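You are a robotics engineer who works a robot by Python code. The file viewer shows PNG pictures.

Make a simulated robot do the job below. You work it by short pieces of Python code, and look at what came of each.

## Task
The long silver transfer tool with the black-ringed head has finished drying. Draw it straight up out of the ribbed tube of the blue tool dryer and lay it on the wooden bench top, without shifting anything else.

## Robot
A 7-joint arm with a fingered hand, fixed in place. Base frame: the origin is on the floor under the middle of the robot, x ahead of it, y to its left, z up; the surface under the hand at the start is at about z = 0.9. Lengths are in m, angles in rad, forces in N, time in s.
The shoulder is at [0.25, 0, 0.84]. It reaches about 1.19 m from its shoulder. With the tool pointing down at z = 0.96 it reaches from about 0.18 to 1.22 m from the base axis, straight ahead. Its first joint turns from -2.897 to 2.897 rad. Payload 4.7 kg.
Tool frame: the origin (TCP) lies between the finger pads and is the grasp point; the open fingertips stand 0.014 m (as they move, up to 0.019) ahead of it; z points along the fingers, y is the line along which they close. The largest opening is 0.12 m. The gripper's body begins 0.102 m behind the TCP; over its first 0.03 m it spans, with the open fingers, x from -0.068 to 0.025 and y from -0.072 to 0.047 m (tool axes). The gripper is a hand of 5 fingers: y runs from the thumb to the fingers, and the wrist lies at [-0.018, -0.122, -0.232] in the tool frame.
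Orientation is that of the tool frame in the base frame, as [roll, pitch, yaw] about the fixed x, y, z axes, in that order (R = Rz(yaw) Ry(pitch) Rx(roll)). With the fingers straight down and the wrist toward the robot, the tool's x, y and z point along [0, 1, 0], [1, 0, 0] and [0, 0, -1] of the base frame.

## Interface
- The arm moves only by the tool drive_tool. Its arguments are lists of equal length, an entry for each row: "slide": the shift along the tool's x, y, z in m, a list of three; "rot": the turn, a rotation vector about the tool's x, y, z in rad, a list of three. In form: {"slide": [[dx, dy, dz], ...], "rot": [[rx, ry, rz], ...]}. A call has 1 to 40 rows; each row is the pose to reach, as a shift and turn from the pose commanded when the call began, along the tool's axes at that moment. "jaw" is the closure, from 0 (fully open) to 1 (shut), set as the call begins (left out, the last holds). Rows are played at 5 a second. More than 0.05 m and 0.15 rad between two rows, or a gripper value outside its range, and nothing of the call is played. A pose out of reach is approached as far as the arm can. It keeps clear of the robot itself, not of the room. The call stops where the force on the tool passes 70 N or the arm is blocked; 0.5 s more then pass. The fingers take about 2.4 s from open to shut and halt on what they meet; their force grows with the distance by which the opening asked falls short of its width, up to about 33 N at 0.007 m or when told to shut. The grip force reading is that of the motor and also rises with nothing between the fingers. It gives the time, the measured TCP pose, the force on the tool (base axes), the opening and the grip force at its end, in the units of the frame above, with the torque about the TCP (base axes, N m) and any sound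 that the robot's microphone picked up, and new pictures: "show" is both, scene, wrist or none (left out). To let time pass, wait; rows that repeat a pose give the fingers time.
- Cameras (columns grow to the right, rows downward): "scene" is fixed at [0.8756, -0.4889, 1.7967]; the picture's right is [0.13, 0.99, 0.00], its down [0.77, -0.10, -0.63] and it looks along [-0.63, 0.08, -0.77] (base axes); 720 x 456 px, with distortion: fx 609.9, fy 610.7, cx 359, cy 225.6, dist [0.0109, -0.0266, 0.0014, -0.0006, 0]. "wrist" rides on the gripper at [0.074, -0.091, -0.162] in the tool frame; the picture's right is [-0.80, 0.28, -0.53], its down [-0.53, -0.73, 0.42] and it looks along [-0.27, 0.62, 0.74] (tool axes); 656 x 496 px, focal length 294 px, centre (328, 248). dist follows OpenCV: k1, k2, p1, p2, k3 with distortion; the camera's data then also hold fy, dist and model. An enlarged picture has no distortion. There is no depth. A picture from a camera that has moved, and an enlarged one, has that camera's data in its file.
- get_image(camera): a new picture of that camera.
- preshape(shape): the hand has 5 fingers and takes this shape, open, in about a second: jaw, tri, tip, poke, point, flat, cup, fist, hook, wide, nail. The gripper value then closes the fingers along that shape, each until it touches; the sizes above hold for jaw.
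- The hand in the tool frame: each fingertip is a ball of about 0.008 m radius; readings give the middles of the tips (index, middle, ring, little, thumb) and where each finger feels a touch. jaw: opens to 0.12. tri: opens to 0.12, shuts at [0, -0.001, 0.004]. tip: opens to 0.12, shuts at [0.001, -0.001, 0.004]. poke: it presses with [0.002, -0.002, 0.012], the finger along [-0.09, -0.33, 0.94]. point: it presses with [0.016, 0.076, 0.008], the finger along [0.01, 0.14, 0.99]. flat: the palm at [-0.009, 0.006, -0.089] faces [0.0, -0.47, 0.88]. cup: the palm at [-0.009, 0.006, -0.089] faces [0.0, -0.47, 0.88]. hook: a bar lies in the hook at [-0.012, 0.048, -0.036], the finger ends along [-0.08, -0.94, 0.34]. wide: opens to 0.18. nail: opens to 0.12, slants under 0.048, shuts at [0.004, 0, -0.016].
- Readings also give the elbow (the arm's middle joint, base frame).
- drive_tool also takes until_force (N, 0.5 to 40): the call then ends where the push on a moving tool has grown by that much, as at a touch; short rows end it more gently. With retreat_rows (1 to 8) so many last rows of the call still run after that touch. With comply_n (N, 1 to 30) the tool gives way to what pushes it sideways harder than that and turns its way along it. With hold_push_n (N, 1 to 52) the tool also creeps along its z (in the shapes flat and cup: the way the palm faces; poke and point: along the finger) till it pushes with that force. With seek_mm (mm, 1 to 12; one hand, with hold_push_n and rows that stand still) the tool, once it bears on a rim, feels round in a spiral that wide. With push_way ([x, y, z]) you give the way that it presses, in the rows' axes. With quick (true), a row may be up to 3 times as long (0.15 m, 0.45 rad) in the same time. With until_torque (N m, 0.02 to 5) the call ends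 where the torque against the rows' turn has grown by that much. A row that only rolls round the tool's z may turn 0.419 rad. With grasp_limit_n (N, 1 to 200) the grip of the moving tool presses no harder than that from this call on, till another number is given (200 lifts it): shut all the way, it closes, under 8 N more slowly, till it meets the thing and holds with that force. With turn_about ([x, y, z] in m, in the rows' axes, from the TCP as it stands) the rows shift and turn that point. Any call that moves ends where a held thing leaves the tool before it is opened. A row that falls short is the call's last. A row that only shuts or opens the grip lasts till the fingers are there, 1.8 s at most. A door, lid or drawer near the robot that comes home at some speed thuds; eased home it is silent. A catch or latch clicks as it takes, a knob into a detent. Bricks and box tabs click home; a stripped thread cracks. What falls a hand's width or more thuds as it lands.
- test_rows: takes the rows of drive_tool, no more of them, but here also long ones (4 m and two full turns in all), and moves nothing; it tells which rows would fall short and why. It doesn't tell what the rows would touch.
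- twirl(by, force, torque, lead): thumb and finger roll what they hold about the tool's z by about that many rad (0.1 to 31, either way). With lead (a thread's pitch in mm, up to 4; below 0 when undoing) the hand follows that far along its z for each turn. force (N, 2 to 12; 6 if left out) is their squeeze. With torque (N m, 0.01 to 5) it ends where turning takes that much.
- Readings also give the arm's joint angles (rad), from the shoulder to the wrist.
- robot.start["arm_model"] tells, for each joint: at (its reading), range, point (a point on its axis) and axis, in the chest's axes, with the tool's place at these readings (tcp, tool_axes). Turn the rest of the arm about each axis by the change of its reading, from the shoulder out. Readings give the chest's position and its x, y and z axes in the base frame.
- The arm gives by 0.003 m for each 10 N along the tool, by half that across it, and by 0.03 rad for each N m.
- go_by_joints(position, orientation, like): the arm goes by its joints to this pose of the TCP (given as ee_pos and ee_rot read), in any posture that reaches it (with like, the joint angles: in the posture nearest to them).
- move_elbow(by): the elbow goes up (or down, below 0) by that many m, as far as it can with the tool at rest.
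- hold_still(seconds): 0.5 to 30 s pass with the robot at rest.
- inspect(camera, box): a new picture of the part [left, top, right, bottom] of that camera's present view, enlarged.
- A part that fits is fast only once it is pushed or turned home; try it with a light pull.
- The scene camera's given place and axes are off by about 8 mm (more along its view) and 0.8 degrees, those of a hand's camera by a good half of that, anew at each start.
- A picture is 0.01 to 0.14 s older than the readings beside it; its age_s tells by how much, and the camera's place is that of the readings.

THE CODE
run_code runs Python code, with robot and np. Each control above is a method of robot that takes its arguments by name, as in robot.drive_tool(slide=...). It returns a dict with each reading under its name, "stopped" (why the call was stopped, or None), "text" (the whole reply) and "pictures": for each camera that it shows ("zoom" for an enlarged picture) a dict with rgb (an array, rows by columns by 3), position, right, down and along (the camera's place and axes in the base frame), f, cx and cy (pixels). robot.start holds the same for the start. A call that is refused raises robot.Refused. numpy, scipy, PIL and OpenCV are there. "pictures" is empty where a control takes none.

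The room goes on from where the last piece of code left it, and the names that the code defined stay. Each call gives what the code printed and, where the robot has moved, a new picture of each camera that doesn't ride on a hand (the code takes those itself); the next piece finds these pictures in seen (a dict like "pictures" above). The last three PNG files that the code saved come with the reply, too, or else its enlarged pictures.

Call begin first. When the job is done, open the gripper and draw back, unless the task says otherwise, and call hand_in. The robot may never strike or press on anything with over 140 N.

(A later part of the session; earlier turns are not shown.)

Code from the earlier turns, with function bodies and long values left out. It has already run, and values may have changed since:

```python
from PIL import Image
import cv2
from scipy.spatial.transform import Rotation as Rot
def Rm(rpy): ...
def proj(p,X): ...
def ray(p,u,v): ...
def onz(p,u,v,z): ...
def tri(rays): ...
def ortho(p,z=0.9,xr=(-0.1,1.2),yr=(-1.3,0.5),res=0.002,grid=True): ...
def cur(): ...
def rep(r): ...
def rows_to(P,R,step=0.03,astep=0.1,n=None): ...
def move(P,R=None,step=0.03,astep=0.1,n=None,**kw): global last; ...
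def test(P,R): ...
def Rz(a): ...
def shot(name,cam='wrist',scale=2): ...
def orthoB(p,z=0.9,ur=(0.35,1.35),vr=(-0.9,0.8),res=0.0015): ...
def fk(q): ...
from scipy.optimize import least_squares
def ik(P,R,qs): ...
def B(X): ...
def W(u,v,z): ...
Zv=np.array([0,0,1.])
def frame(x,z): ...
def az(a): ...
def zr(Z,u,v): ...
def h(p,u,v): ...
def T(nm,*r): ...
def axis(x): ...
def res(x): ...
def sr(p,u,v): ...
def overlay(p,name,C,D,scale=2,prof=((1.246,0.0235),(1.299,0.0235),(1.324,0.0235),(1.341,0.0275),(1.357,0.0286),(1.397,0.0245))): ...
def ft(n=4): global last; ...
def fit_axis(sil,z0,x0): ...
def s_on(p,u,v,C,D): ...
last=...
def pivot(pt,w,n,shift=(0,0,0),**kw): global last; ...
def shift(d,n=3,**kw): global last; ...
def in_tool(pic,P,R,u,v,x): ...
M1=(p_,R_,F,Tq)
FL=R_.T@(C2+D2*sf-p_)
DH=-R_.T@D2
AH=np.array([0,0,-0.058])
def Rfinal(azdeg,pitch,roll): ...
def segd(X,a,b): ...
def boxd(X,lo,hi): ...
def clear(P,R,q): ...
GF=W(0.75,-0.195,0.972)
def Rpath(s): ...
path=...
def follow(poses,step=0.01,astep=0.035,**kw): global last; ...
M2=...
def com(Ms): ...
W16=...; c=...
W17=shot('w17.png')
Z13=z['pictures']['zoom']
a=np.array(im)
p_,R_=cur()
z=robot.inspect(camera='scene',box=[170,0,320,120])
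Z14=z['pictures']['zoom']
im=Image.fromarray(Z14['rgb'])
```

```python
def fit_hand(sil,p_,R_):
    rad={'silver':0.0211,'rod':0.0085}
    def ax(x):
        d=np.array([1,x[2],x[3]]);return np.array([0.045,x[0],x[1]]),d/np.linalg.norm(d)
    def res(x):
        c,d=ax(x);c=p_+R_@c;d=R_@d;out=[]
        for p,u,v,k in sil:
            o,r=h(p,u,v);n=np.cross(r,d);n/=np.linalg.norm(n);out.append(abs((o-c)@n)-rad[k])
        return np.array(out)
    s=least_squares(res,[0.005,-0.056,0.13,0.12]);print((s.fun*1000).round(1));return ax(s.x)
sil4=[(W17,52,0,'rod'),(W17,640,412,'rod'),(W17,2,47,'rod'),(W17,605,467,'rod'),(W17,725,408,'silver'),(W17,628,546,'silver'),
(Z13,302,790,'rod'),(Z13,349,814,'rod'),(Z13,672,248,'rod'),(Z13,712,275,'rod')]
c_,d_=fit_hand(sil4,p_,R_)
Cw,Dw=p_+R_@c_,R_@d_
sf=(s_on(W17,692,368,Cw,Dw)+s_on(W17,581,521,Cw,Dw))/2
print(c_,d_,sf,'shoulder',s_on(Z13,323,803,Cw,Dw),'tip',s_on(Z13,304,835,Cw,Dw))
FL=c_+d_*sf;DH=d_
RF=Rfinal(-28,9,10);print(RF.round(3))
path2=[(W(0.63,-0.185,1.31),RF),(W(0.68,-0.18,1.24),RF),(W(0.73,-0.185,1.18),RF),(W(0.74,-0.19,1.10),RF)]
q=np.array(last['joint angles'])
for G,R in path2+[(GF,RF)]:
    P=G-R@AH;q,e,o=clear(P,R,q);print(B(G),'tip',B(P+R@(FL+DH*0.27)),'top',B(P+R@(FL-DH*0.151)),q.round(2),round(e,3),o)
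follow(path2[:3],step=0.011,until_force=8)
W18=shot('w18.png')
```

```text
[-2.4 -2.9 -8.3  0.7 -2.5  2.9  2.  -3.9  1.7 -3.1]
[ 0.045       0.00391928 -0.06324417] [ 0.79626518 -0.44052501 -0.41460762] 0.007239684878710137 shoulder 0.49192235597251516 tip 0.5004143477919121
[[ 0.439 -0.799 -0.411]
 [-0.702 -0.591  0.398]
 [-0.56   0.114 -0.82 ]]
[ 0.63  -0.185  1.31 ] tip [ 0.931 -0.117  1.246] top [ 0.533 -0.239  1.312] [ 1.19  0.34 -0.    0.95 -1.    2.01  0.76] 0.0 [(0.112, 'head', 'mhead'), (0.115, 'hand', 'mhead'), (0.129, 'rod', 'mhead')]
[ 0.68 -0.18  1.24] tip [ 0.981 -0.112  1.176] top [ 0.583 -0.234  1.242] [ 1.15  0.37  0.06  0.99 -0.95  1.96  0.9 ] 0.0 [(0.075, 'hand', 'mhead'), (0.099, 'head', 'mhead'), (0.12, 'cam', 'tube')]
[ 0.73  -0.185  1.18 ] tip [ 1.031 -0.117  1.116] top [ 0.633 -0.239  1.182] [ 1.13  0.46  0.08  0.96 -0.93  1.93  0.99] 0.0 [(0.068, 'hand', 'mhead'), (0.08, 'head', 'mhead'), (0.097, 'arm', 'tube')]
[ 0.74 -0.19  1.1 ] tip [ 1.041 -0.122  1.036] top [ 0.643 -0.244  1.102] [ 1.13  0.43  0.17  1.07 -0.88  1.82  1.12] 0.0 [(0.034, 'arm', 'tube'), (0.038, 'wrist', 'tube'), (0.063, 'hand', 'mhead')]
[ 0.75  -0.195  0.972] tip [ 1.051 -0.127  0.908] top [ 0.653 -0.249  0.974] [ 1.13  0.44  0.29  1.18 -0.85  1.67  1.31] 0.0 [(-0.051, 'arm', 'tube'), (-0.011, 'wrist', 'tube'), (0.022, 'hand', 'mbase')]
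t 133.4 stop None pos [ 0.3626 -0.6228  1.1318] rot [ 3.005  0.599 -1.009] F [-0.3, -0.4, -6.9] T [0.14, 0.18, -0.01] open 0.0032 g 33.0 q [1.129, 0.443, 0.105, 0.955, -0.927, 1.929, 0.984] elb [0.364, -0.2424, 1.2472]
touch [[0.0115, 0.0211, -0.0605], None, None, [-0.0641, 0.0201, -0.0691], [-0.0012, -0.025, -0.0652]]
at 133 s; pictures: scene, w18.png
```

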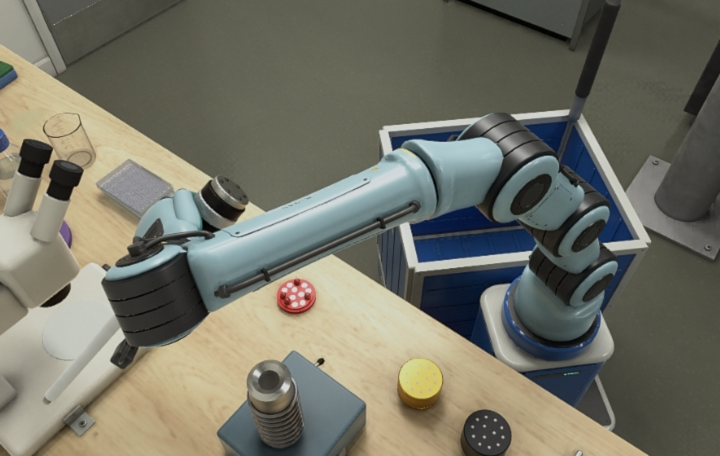

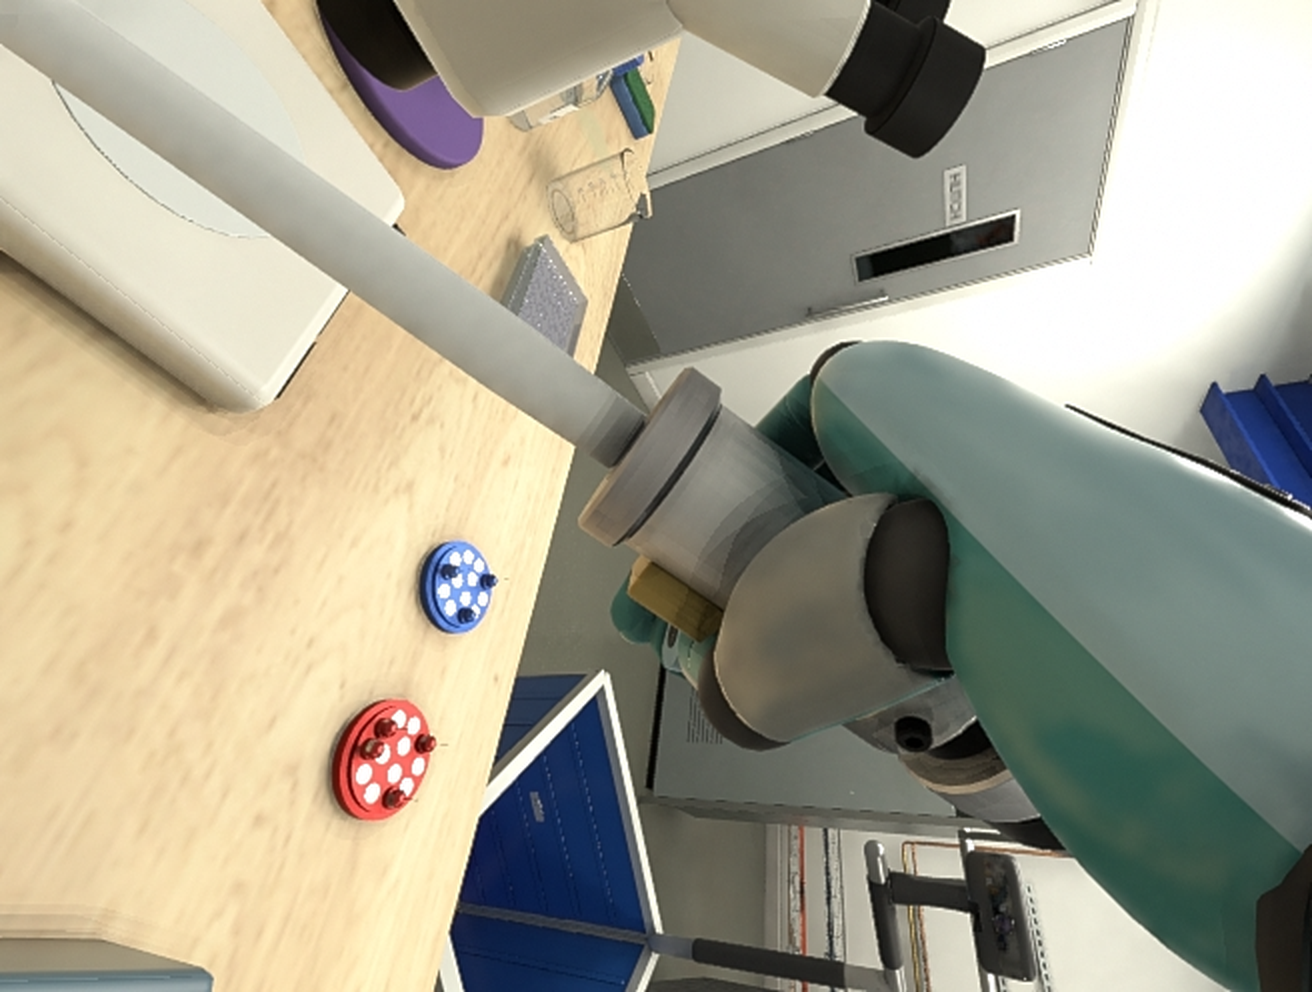

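```python
FL_old=np.array([0.04468645,0.00533247,-0.05376307]);DH_old=np.array([0.98350804,0.1166528,0.13821745])
pA,RA=p_.copy(),R_.copy()
p_,R_=cur()
print('tip by old fit',B(p_+R_@(FL_old+DH_old*0.27)))
z=robot.inspect(camera='scene',box=[10,290,190,440]);Z15=z['pictures']['zoom'];im=Image.fromarray(Z15['rgb']);im=im.resize((im.width*2,im.height*2),Image.LANCZOS)
a=np.array(im)
for s_ in np.arange(0,0.281,0.02):
    u,v=proj(Z15,p_+R_@(FL_old+DH_old*s_))[0]*2;cv2.circle(a,(int(u),int(v)),3,(255,0,0),-1)
Image.fromarray(a).save('z8.png')
F,Tq=ft(3)
```

```text
tip by old fit [ 0.951 -0.277  0.974]
F [ 0.05 -0.07 -6.35] T [0.143 0.157 0.   ] T tool [-0.046 -0.207  0.004] open 0.0032 touch [[0.0119, 0.0214, -0.0608], None, None, [-0.0636, 0.0198, -0.0692], [-0.0003, -0.0253, -0.0638]]
at 135 s; pictures: scene, z8.png
```

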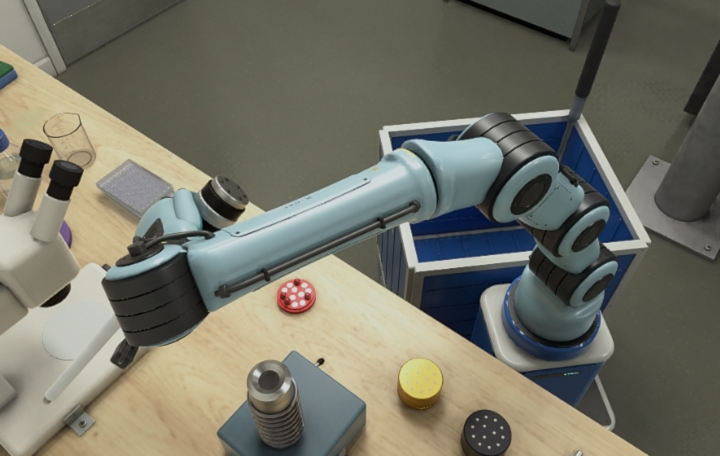

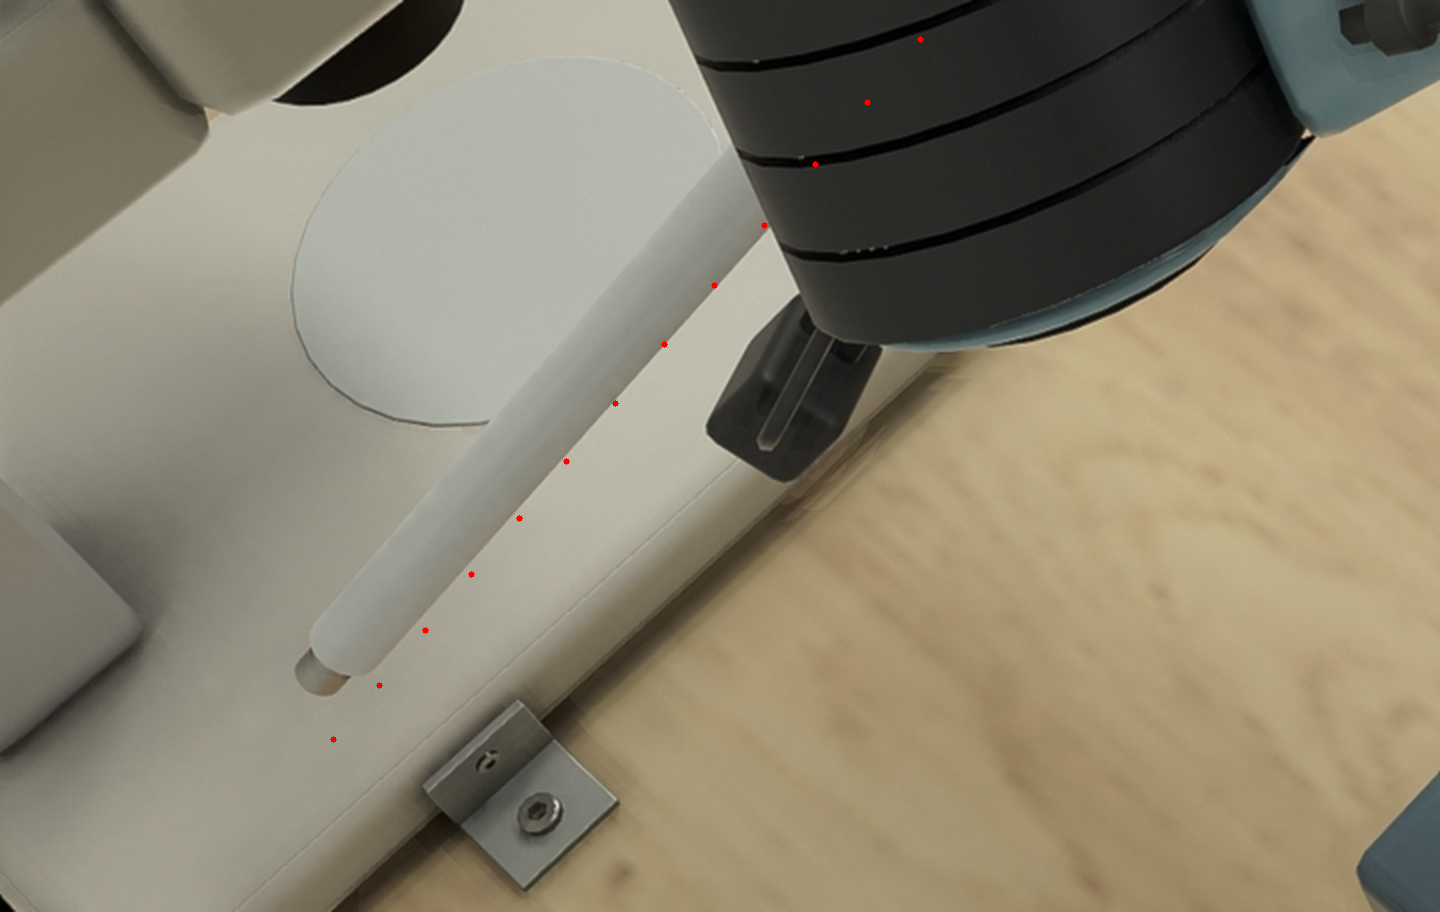

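```python
pB,RB=cur()
obs=[(W17,pA,RA,[(52,0),(2,47)]),(W17,pA,RA,[(640,412),(605,467)]),(Z13,pA,RA,[(302,790),(349,814)]),(Z13,pA,RA,[(672,248),(712,275)]),(Z15,pB,RB,[(313,627),(375,668)]),(Z15,pB,RB,[(722,160),(765,230)])]
def ax(x):
    d=np.array([1,x[2],x[3]]);return np.array([0.045,x[0],x[1]]),d/np.linalg.norm(d)
def res(x):
    c,d=ax(x);out=[]
    for pic,P,R,pts in obs:
        r=sum(h(pic,*uv)[1] for uv in pts);r/=np.linalg.norm(r);o=pic['position'].copy()
        if pic is not W17: o=o+x[4]*pic['right']+x[5]*pic['down']
        n=np.cross(r,R@d);n/=np.linalg.norm(n);out.append((o-P-R@c)@n)
    return np.r_[out,(x[0]-0.003)*0.7,(x[1]+0.057)*0.7,(x[4]-0.005)*0.4,x[5]*0.4,(x[3]-0.13)*0.05]
s_=least_squares(res,[0.005,-0.056,0.13,0.13,0,0]);print(s_.x.round(4),(s_.fun*1000).round(1))
c_,d_=ax(s_.x)
Cw,Dw=pB+RB@c_,RB@d_
sf=(s_on(W18,692,368,Cw,Dw)+s_on(W18,581,521,Cw,Dw))/2
print(c_,d_,sf,'tip B',s_on(Z15,320,673,Cw,Dw),'tip A',s_on(Z13,304,835,pA+RA@c_,RA@d_))
FL=c_+d_*sf;DH=d_
RF=Rfinal(-28,9,10);print(RF.round(3))
Gc=pB+RB@AH
wv=Rot.from_matrix(RB.T@RF).as_rotvec()
G3=W(0.72,-0.175,1.21)
path3=[(Gc+[0,0,0.03],RB)]+[(Gc+[0,0,0.03]+(G3-Gc-[0,0,0.03])*s,RB@Rot.from_rotvec(wv*s).as_matrix()) for s in (0.25,0.5,0.75,1)]
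q=np.array(last['joint angles'])
for G,R in [(Gc,RB)]+path3+[(W(0.74,-0.19,1.10),RF),(GF,RF)]:
    P=G-R@AH;q,e,o=clear(P,R,q);print(B(G),'tip',B(P+R@(FL+DH*0.265)),'top',B(P+R@(FL-DH*0.151)),q.round(2),round(e,3),o)
```

```text
[ 3.900e-03 -5.860e-02  1.246e-01  1.060e-01  6.300e-03 -1.000e-04] [-0.3  1.   1.   0.2 -0.4 -0.6  0.6 -1.1  0.5 -0.  -1.2]
[ 0.045       0.00391453 -0.05860878] [0.9868859  0.12292531 0.10462115] 0.0012270395283240044 tip B 0.2564277919537571 tip A 0.25648638720328565
[[ 0.926 -0.375  0.037]
 [-0.375 -0.91   0.176]
 [-0.032 -0.177 -0.984]]
[ 0.73  -0.184  1.179] tip [ 0.957 -0.276  0.988] top [ 0.659 -0.15   1.249] [ 1.13  0.45  0.1   0.95 -0.93  1.93  0.98] 0.0 [(0.032, 'rod', 'mbase'), (0.045, 'rod', 'mhead'), (0.07, 'hand', 'mhead')]
[ 0.73  -0.184  1.209] tip [ 0.957 -0.276  1.018] top [ 0.659 -0.15   1.279] [ 1.13  0.48  0.06  0.88 -0.95  1.98  0.91] 0.0 [(0.033, 'rod', 'mhead'), (0.062, 'rod', 'mbase'), (0.07, 'hand', 'mhead')]
[ 0.728 -0.181  1.209] tip [ 0.987 -0.227  1.044] top [ 0.644 -0.164  1.271] [ 1.15  0.39  0.08  0.95 -0.8   1.82  0.91] 0.0 [(0.073, 'hand', 'mhead'), (0.082, 'rod', 'mhead'), (0.102, 'rod', 'mbase')]
[ 0.725 -0.179  1.21 ] tip [ 1.008 -0.178  1.079] top [ 0.633 -0.178  1.26 ] [ 1.18  0.3   0.1   1.02 -0.66  1.66  0.86] 0.0 [(0.075, 'hand', 'mhead'), (0.106, 'hand', 'tube'), (0.113, 'head', 'mhead')]
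[ 0.723 -0.177  1.21 ] tip [ 1.017 -0.129  1.121] top [ 0.625 -0.191  1.247] [ 1.23  0.22  0.11  1.09 -0.5   1.5   0.79] 0.0 [(0.07, 'hand', 'mhead'), (0.103, 'hand', 'tube'), (0.116, 'head', 'mhead')]
[ 0.72  -0.175  1.21 ] tip [ 1.014 -0.084  1.167] top [ 0.621 -0.204  1.232] [ 1.29  0.15  0.13  1.15 -0.31  1.36  0.67] 0.0 [(0.066, 'hand', 'mhead'), (0.101, 'hand', 'tube'), (0.116, 'head', 'mhead')]
[ 0.74 -0.19  1.1 ] tip [ 1.034 -0.099  1.057] top [ 0.641 -0.219  1.122] [ 1.29  0.12  0.25  1.3  -0.34  1.13  0.75] 0.0 [(0.043, 'hand', 'mhead'), (0.066, 'cam', 'tube'), (0.091, 'hand', 'dryer')]
[ 0.75  -0.195  0.972] tip [ 1.044 -0.104  0.929] top [ 0.651 -0.224  0.994] [ 1.29  0.12  0.38  1.43 -0.4   0.89  0.85] 0.0 [(0.025, 'hand', 'mbase'), (0.031, 'cam', 'tube'), (0.033, 'wrist', 'tube')]
at 135 s; pictures: none, as the robot has not moved
```

```python
follow(path3,step=0.01,astep=0.03)
if not last['stopped']:
    follow([(W(0.745,-0.192,1.10),RF),(W(0.752,-0.195,1.03),RF)],step=0.008,until_force=5)
F,Tq=ft(3)
W19=shot('w19.png')
z=robot.inspect(camera='scene',box=[40,200,400,456]);Z16=z['pictures']['zoom'];im=Image.fromarray(Z16['rgb']);im.resize((im.width*2,im.height*2),Image.LANCZOS).save('z8.png')
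print(last['fingertips'])
```

```text
t 141.8 stop None pos [ 0.3867 -0.6216  1.1526] rot [-2.965  0.028 -0.385] F [0.0, 0.5, -5.7] T [0.08, -0.02, -0.02] open 0.0034 g 32.9 q [1.29, 0.143, 0.138, 1.157, -0.312, 1.349, 0.674] elb [0.2917, -0.1368, 1.3049]
touch [[0.0113, 0.0208, -0.061], None, None, [-0.0644, 0.0201, -0.0681], [-0.0013, -0.0247, -0.0635]]
t 149.8 stop None pos [ 0.3932 -0.659   0.9711] rot [-2.965  0.035 -0.386] F [-0.5, 1.9, -7.3] T [0.04, -0.04, -0.07] open 0.0034 g 33.1 q [1.293, 0.129, 0.318, 1.361, -0.37, 1.004, 0.803] elb [0.2978, -0.1688, 1.2848]
touch [[0.0142, 0.0209, -0.0604], None, None, [-0.064, 0.0185, -0.0724], [-0.0013, -0.0262, -0.065]]
F [-0.21  0.05 -6.11] T [ 0.053 -0.017  0.01 ] T tool [ 0.055 -0.007 -0.011] open 0.0029 touch [[0.0117, 0.021, -0.0623], None, None, [-0.0641, 0.0184, -0.0748], [-0.0009, -0.0251, -0.064]]
[[0.0058, -0.0002, 0.002], [-0.0122, 0.01, 0.0057], [-0.0317, -0.0003, -0.0026], [-0.0515, 0.0056, -0.0143], [-0.0062, 0.0031, -0.005]]
at 151 s; pictures: scene, w19.png, z8.png
```

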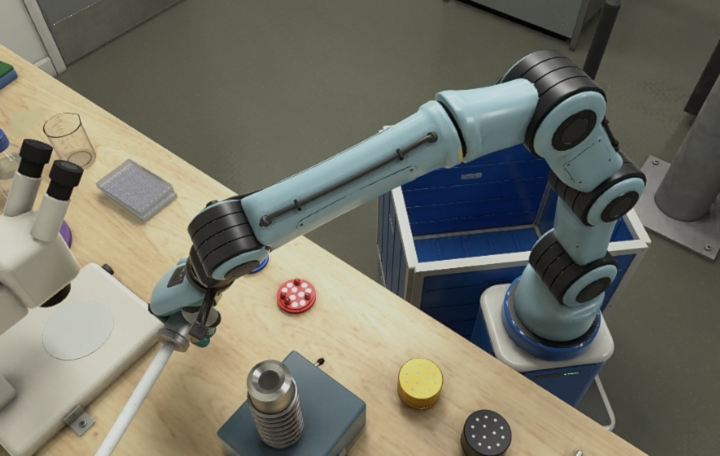

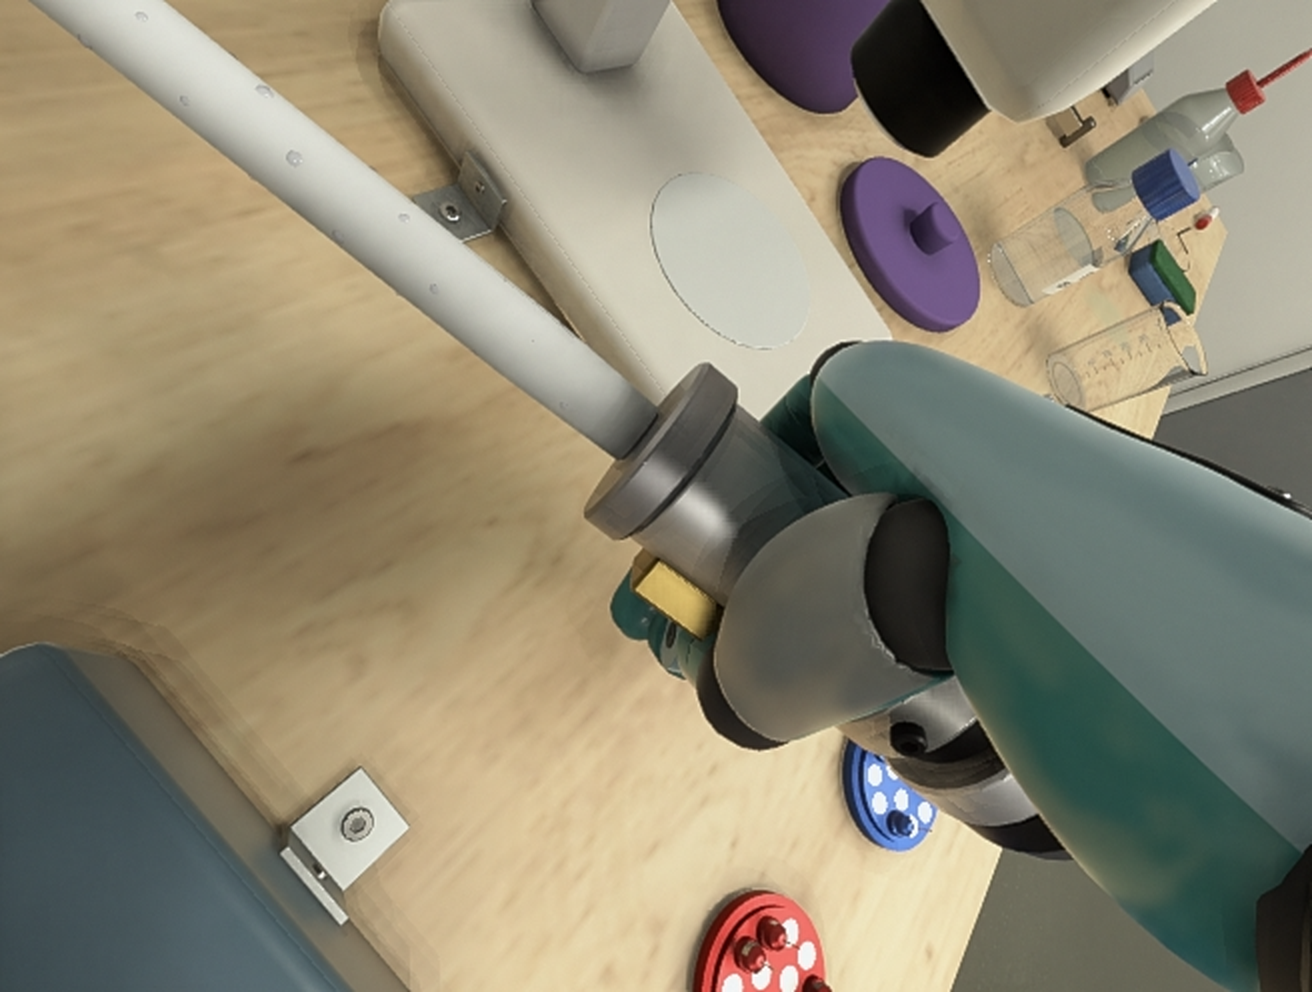

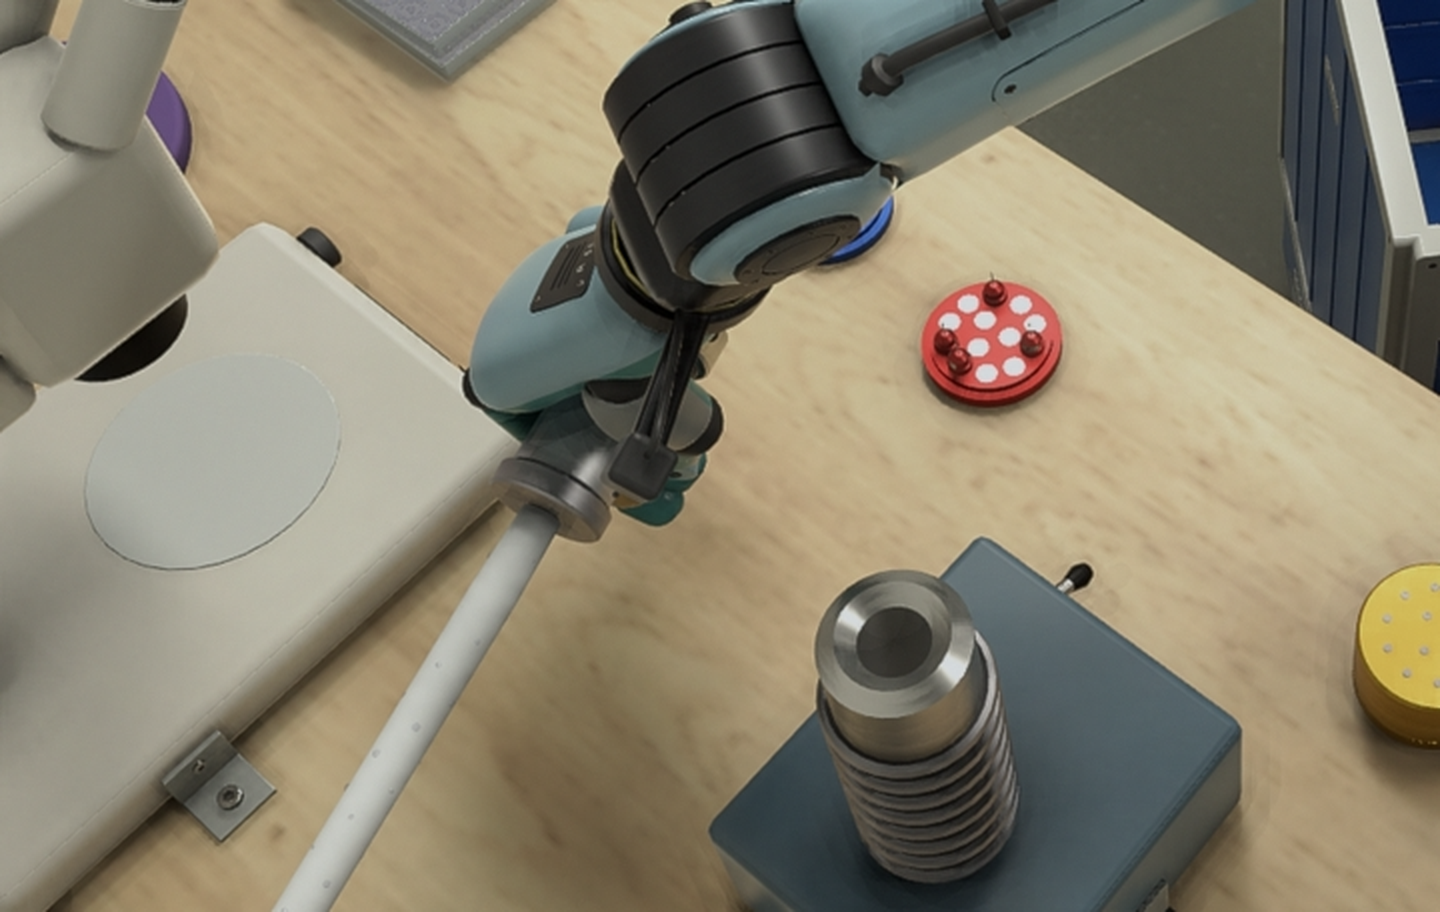

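```python
pC,RC=cur()
obs=[(W19,pC,RC,[(182,0),(118,77)]),(W19,pC,RC,[(655,403),(618,457)]),(Z16,pC,RC,[(518,515),(556,535)]),(Z16,pC,RC,[(285,888),(322,908)])]
def res(x):
    c,d=ax(x);out=[]
    for pic,P,R,pts in obs:
        r=sum(h(pic,*uv)[1] for uv in pts);r/=np.linalg.norm(r);o=pic['position'].copy()
        if pic is not W19: o=o+x[4]*pic['right']
        n=np.cross(r,R@d);n/=np.linalg.norm(n);out.append((o-P-R@c)@n)
    return np.r_[out,(x[0]-0.004)*0.7,(x[1]+0.061)*0.7,(x[4]-0.006)*0.6,(x[3]-0.08)*0.02,(x[2]-0.13)*0.02]
s_=least_squares(res,[0.005,-0.056,0.13,0.1,0]);print(s_.x.round(4),(s_.fun*1000).round(1))
c_,d_=ax(s_.x);print('tip',B(pC+RC@(c_+d_*0.256)),'flange',B(pC+RC@c_))
# rod width as a range check
for pts in ([(182,0),(118,77)],[(655,403),(618,457)]):
    (o,r1),(o,r2)=[h(W19,*uv) for uv in pts];D=RC@d_
    n1=np.cross(r1,D);n1/=np.linalg.norm(n1);n2=np.cross(r2,D);n2/=np.linalg.norm(n2)
    print('radii',(o-pC-RC@c_)@n1,(o-pC-RC@c_)@n2)
print([B(pC+RC@np.array(f)).tolist() for f in last['fingertips']])
print('bench z',T('bracket',h(W19,357,824),h(W17,211,559),h(W16,16,290)))
```

```text
[ 0.005  -0.0622  0.1595  0.046   0.0045] [ 0.2  1.2 -0.6 -0.   0.7 -0.9 -0.9 -0.7  0.6]
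tip [ 1.04  -0.121  1.003] flange [ 0.793 -0.184  1.03 ]
radii 0.01056619943295232 -0.01030251275224186
radii 0.008980627570123238 -0.006520946039029336
[[0.749, -0.185, 0.969], [0.736, -0.201, 0.964], [0.715, -0.2, 0.975], [0.7, -0.215, 0.986], [0.74, -0.194, 0.976]]
bracket [ 0.4653 -0.5911  0.8981] B [ 0.747 -0.089  0.898] [0.0005 0.0007 0.0004]
bench z [ 0.46534758 -0.59108357  0.89814514]
at 151 s; pictures: none, as the robot has not moved
```

```python
FL=c_.copy();DH=d_.copy()
for pt in (12,13,14,15):
    R=Rfinal(-29,pt,10);tips=np.array(last['fingertips'])@R.T
    low=tips[:,2].min()-0.008;tipz=(R@(FL+DH*0.256))[2]-0.006
    print(pt,'tip minus finger',round(tipz-low,4),'fingers',(tips[:,2]-0.008).round(3))
RF=Rfinal(-29,14,10)
P=W(0.742,-0.192,0.0);P[2]=0.915
q,e,o=clear(P,RF,np.array(last['joint angles']));print(q.round(2),e,o,'wrist',B(fk(q)[2][5]),'tip',B(P+RF@(FL+DH*0.256)),'top',B(P+RF@(FL-DH*0.151)))
print(RF.round(3))
```

```text
12 tip minus finger 0.008 fingers [-0.011 -0.014 -0.001  0.012 -0.003]
13 tip minus finger 0.0025 fingers [-0.011 -0.014 -0.001  0.013 -0.003]
14 tip minus finger -0.003 fingers [-0.011 -0.013 -0.     0.013 -0.003]
15 tip minus finger -0.0085 fingers [-0.011 -0.013  0.     0.014 -0.003]
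[ 1.27  0.19  0.35  1.37 -0.47  1.02  0.82] 2.2922131172329663e-05 [(0.018, 'wrist', 'tube'), (0.021, 'hand', 'mbase'), (0.03, 'hand', 'mhead')] wrist [ 0.734 -0.115  1.166] tip [ 1.038 -0.117  0.905] top [ 0.658 -0.225  1.003]
[[ 0.924 -0.373 -0.086]
 [-0.344 -0.906  0.246]
 [-0.169 -0.198 -0.966]]
at 151 s; pictures: none, as the robot has not moved
```

```python
PD=W(0.742,-0.192,0.0)
move(PD+[0,0,0.965],RF,step=0.006,astep=0.025)
move(PD+[0,0,0.935],RF,step=0.005,until_force=3)
F,Tq=ft(3)
if not last['stopped']:
    move(PD+[0,0,0.918],RF,step=0.002,until_force=3)
    F,Tq=ft(3)
W20=shot('w20.png')
z=robot.inspect(camera='scene',box=[40,200,400,456]);im=Image.fromarray(z['pictures']['zoom']['rgb']);im.resize((im.width*2,im.height*2),Image.LANCZOS).save('z8.png')
```

```text
t 152.9 stop None pos [ 0.3906 -0.6617  0.9666] rot [-2.939  0.168 -0.359] F [0.4, -0.8, -6.0] T [0.1, 0.04, 0.02] open 0.0034 g 32.6 q [1.265, 0.194, 0.297, 1.306, -0.443, 1.117, 0.778] elb [0.3093, -0.1924, 1.2732]
t 154.8 stop None pos [ 0.3889 -0.6589  0.9357] rot [-2.939  0.17  -0.359] F [-0.2, 0.9, -5.4] T [0.11, 0.01, -0.02] open 0.0034 g 32.9 q [1.265, 0.185, 0.332, 1.346, -0.459, 1.059, 0.808] elb [0.3105, -0.1962, 1.2695]
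F [ 0.02  0.26 -6.07] T [ 0.087  0.027 -0.003] T tool [ 0.071 -0.056  0.002] open 0.0029 touch [[0.0106, 0.0202, -0.0627], None, None, [-0.0634, 0.019, -0.0748], [-0.0006, -0.0245, -0.0642]]
t 158.6 stop None pos [ 0.3893 -0.6615  0.9162] rot [-2.937  0.176 -0.35 ] F [0.1, -1.3, -6.4] T [0.12, 0.02, 0.0] open 0.0031 g 32.6 q [1.267, 0.188, 0.349, 1.361, -0.464, 1.028, 0.815] elb [0.3147, -0.1989, 1.2689]
F [ 0.    0.03 -6.15] T [0.087 0.013 0.013] T tool [ 0.073 -0.047 -0.017] open 0.003 touch [[0.0114, 0.0213, -0.0627], None, None, [-0.0638, 0.0199, -0.0669], [-0.0016, -0.0254, -0.0647]]
at 160 s; pictures: scene, w20.png, z8.png
```

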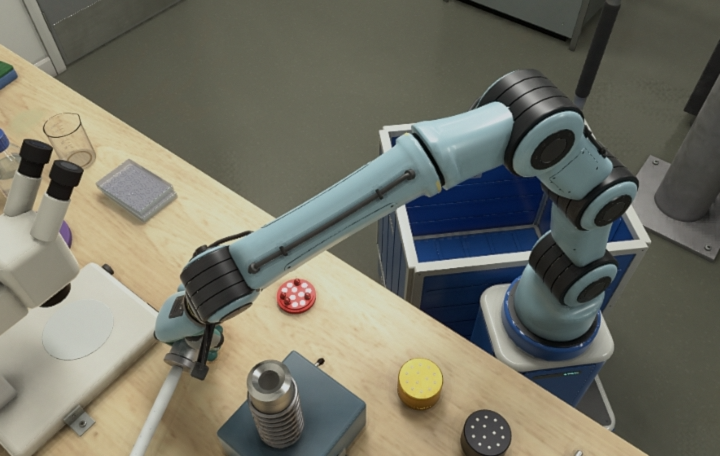

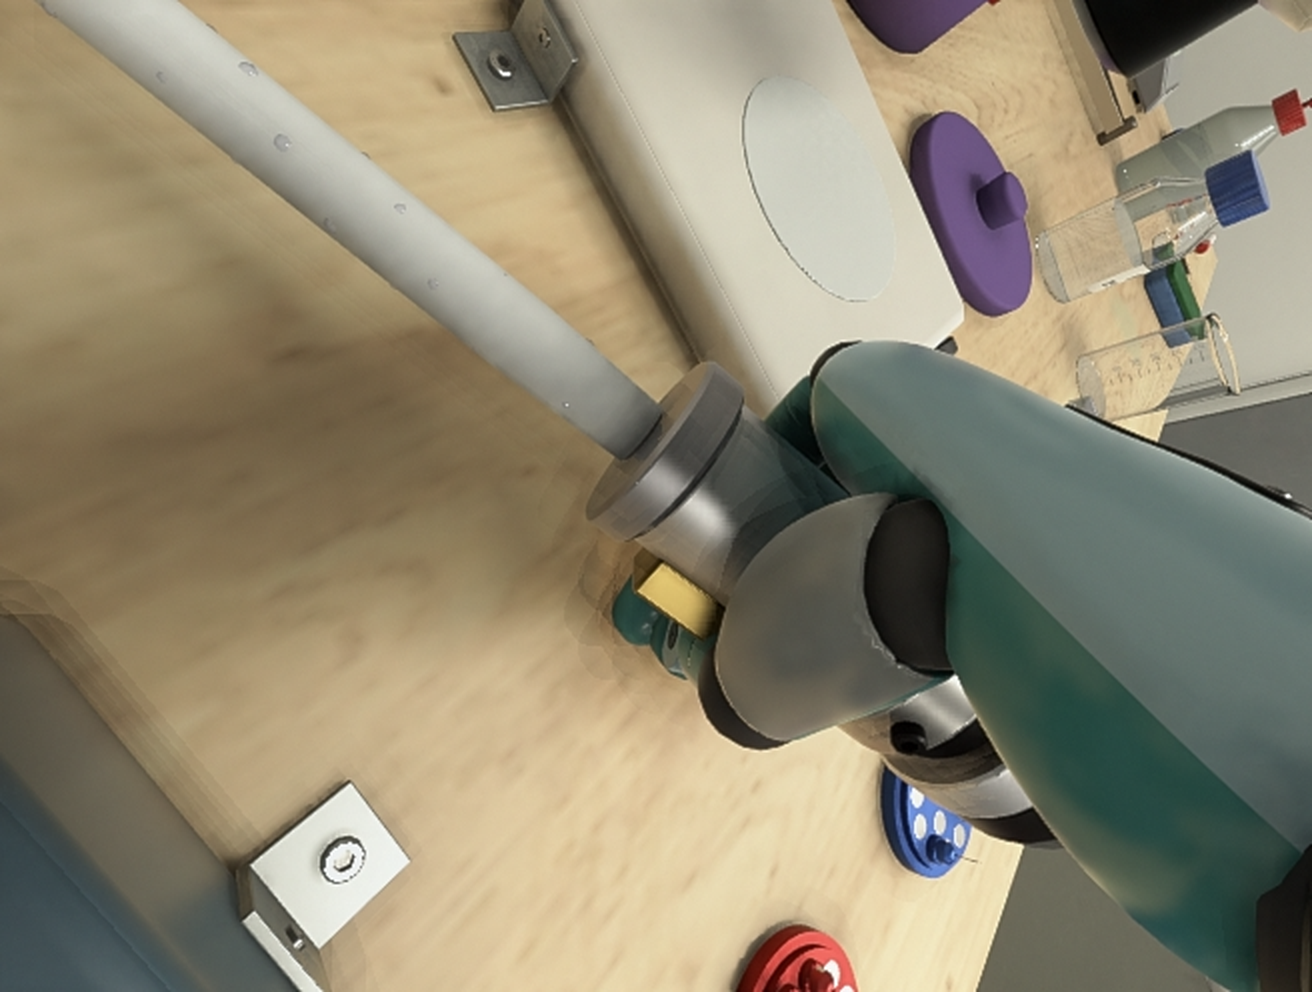

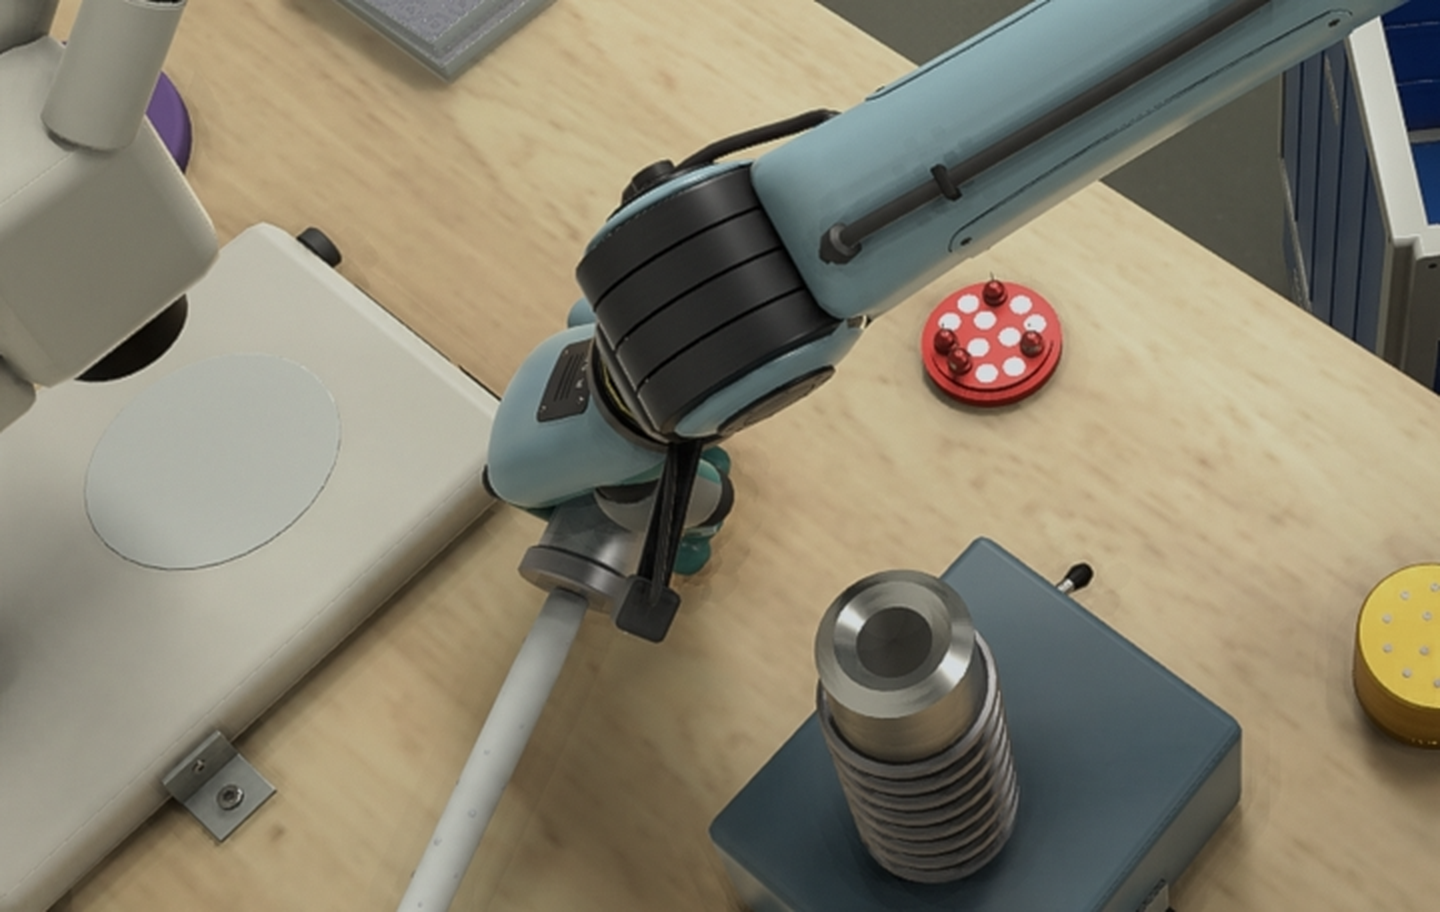

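```python
shift([0,0,-0.012],n=10,until_force=3)
F,Tq=ft(4);print(last['fingertips'])
p_,R_=cur();print([B(p_+R_@np.array(f)).tolist() for f in last['fingertips']])
W21=shot('w21.png')
```

```text
t 161.6 stop stopped in row 5: the force on the tool changed by as much as was asked; the commanded pose now lies on the row's line, as far along as the tool got pos [ 0.39   -0.6615  0.915 ] rot [-2.937  0.176 -0.35 ] F [-0.2, 0.7, -3.4] T [0.09, 0.06, -0.03] open 0.003 g 33.3 q [1.267, 0.192, 0.349, 1.36, -0.466, 1.026, 0.817] elb [0.3109, -0.201, 1.2646]
F [ 0.08  0.84 -4.65] T [ 0.085  0.012 -0.01 ] T tool [ 0.076 -0.041  0.005] open 0.003 touch [[0.0108, 0.0213, -0.0623], None, None, [-0.0638, 0.0193, -0.0624], [-0.0021, -0.0249, -0.0652]]
[[0.0065, -0.0015, 0.0016], [-0.0122, 0.01, 0.0057], [-0.0317, -0.0003, -0.0026], [-0.0525, 0.0068, -0.0129], [-0.0076, 0.0035, -0.0037]]
[[0.748, -0.188, 0.913], [0.735, -0.206, 0.91], [0.716, -0.205, 0.923], [0.702, -0.222, 0.935], [0.739, -0.199, 0.919]]
at 164 s; pictures: scene, w21.png
```

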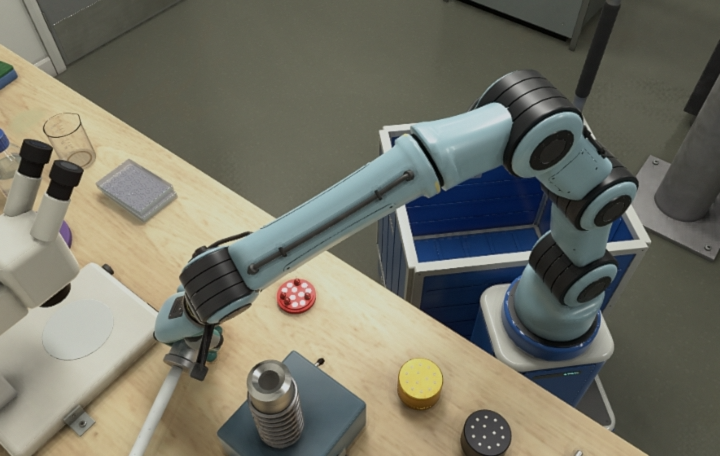

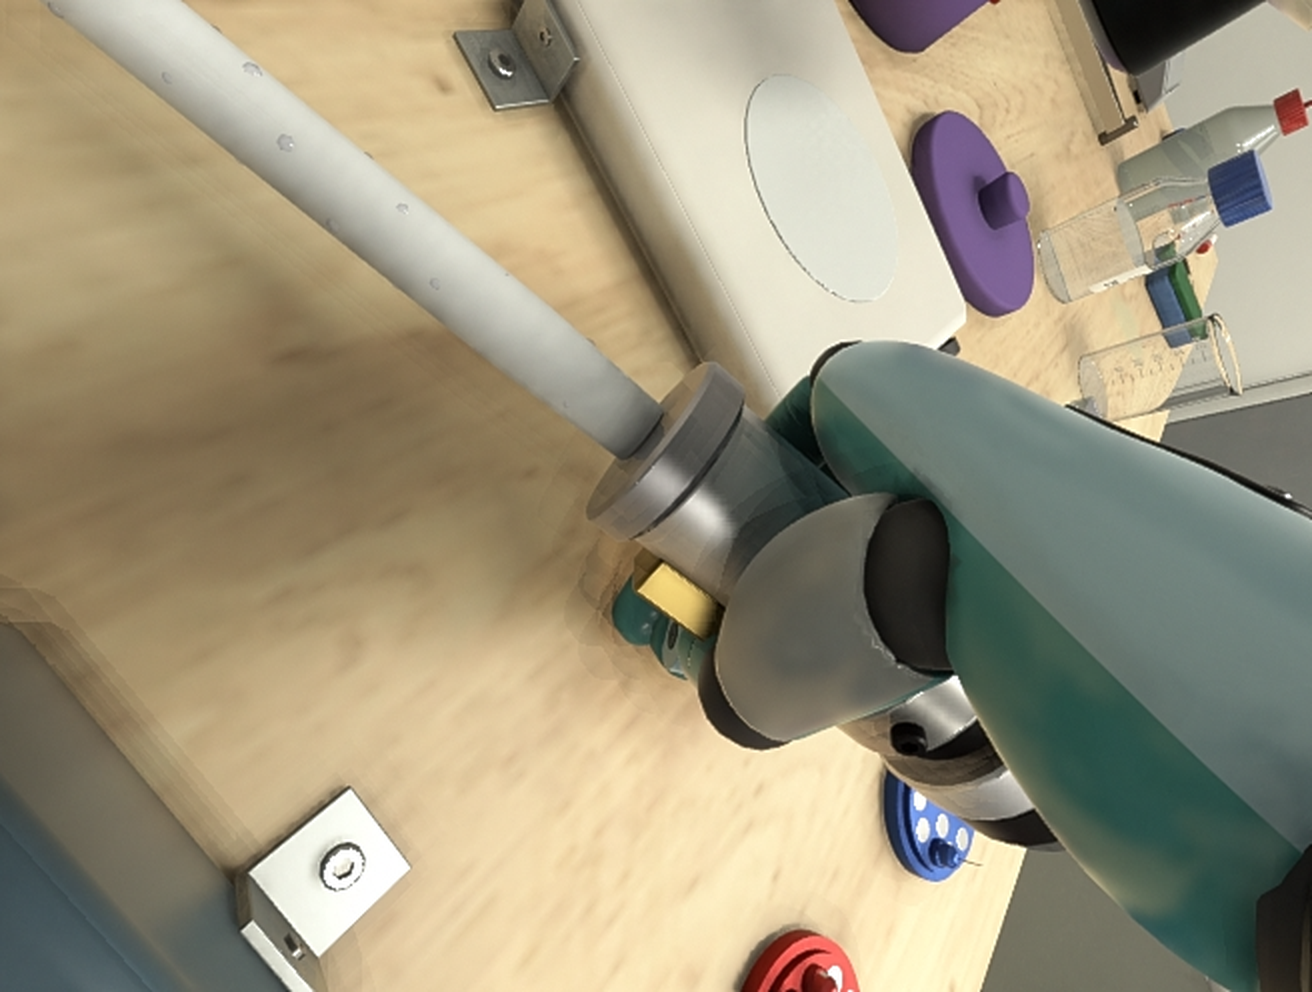

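```python
shift([0,0,0.003],n=2)
F,Tq=ft(3);T0=cur()[1].T@Tq
axp=np.cross(Zv,az(-29))
for i in range(5):
    p_,R_=cur();pivot(p_+[0,0,-0.008],axp*0.02,3)
    F,Tq=ft(3);dT=(cur()[1].T@Tq-T0);print('dT',dT.round(3))
    if dT[1]>0.08:break
W22=shot('w22.png')
```

```text
t 164.5 stop None pos [ 0.3892 -0.6631  0.9178] rot [-2.937  0.174 -0.351] F [0.5, -0.7, -6.0] T [0.06, 0.02, 0.03] open 0.003 g 32.9 q [1.269, 0.19, 0.347, 1.358, -0.464, 1.03, 0.812] elb [0.3094, -0.1985, 1.2658]
F [ 0.06  0.03 -6.04] T [ 0.08   0.017 -0.007] T tool [ 0.069 -0.043  0.003] open 0.003 touch [[0.0102, 0.0208, -0.0614], None, None, [-0.0643, 0.02, -0.0694], [-0.0013, -0.0249, -0.0645]]
t 167.2 stop None pos [ 0.39   -0.6612  0.9188] rot [-2.937  0.192 -0.35 ] F [-0.5, 0.1, -6.3] T [0.08, 0.02, 0.02] open 0.0032 g 33.7 q [1.262, 0.199, 0.344, 1.349, -0.476, 1.049, 0.815] elb [0.3136, -0.2001, 1.2661]
F [-0.15  0.05 -5.79] T [ 0.087  0.02  -0.003] T tool [ 0.074 -0.05  -0.001] open 0.0033 touch [[0.0115, 0.0217, -0.0614], None, None, [-0.0636, 0.0187, -0.0662], [-0.0016, -0.0251, -0.0648]]
dT [ 0.004 -0.006 -0.004]
t 169.9 stop None pos [ 0.391  -0.6616  0.9173] rot [-2.933  0.212 -0.351] F [-0.3, -0.5, -5.4] T [0.1, 0.04, -0.02] open 0.0032 g 33.1 q [1.255, 0.208, 0.342, 1.342, -0.49, 1.065, 0.82] elb [0.3155, -0.2034, 1.265]
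F [-0.24  0.05 -6.08] T [ 0.073  0.02  -0.013] T tool [ 0.063 -0.043  0.009] open 0.0025 touch [[0.0124, 0.0207, -0.0609], None, [-0.0366, 0.0243, -0.066], [-0.0631, 0.0191, -0.0678], [-0.002, -0.0253, -0.0646]]
dT [-0.006  0.     0.006]
t 172.5 stop None pos [ 0.3894 -0.66    0.9178] rot [-2.934  0.23  -0.349] F [0.7, -0.1, -6.6] T [0.11, 0.02, 0.01] open 0.0025 g 32.4 q [1.25, 0.215, 0.339, 1.335, -0.503, 1.084, 0.822] elb [0.3198, -0.2042, 1.2619]
F [ 0.05 -0.15 -6.18] T [ 0.09   0.03  -0.003] T tool [ 0.073 -0.06  -0.001] open 0.0025 touch [[0.0106, 0.0206, -0.0611], None, [-0.0358, 0.0239, -0.0659], [-0.063, 0.0204, -0.0552], [-0.0018, -0.0245, -0.0646]]
dT [ 0.004 -0.017 -0.005]
t 174.8 stop None pos [ 0.3898 -0.6629  0.9179] rot [-2.929  0.246 -0.348] F [0.9, 0.0, -6.0] T [0.11, 0.05, 0.01] open 0.0031 g 33.0 q [1.244, 0.225, 0.335, 1.326, -0.511, 1.1, 0.82] elb [0.3189, -0.2095, 1.2595]
F [-0.13 -0.03 -6.09] T [0.107 0.023 0.017] T tool [ 0.085 -0.065 -0.026] open 0.0029 touch [[0.0129, 0.021, -0.0611], None, [-0.0366, 0.0244, -0.0653], [-0.0639, 0.0201, -0.053], [-0.0025, -0.0245, -0.0652]]
dT [ 0.016 -0.022 -0.029]
t 177.2 stop None pos [ 0.3895 -0.6626  0.9181] rot [-2.925  0.264 -0.347] F [-0.2, 0.3, -5.9] T [-0.04, -0.19, 0.02] open 0.0029 g 33.3 q [1.241, 0.234, 0.332, 1.318, -0.52, 1.117, 0.82] elb [0.3214, -0.2107, 1.2581]
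F [-0.1  -0.03 -5.2 ] T [-0.047 -0.22  -0.01 ] T tool [ 0.033  0.218 -0.046] open 0.0029 touch [[0.0126, 0.0205, -0.0622], None, [-0.036, 0.0241, -0.0662], [-0.0642, 0.0198, -0.0525], [-0.0018, -0.0253, -0.0639]]
dT [-0.037  0.261 -0.05 ]
at 179 s; pictures: scene, w22.png
```

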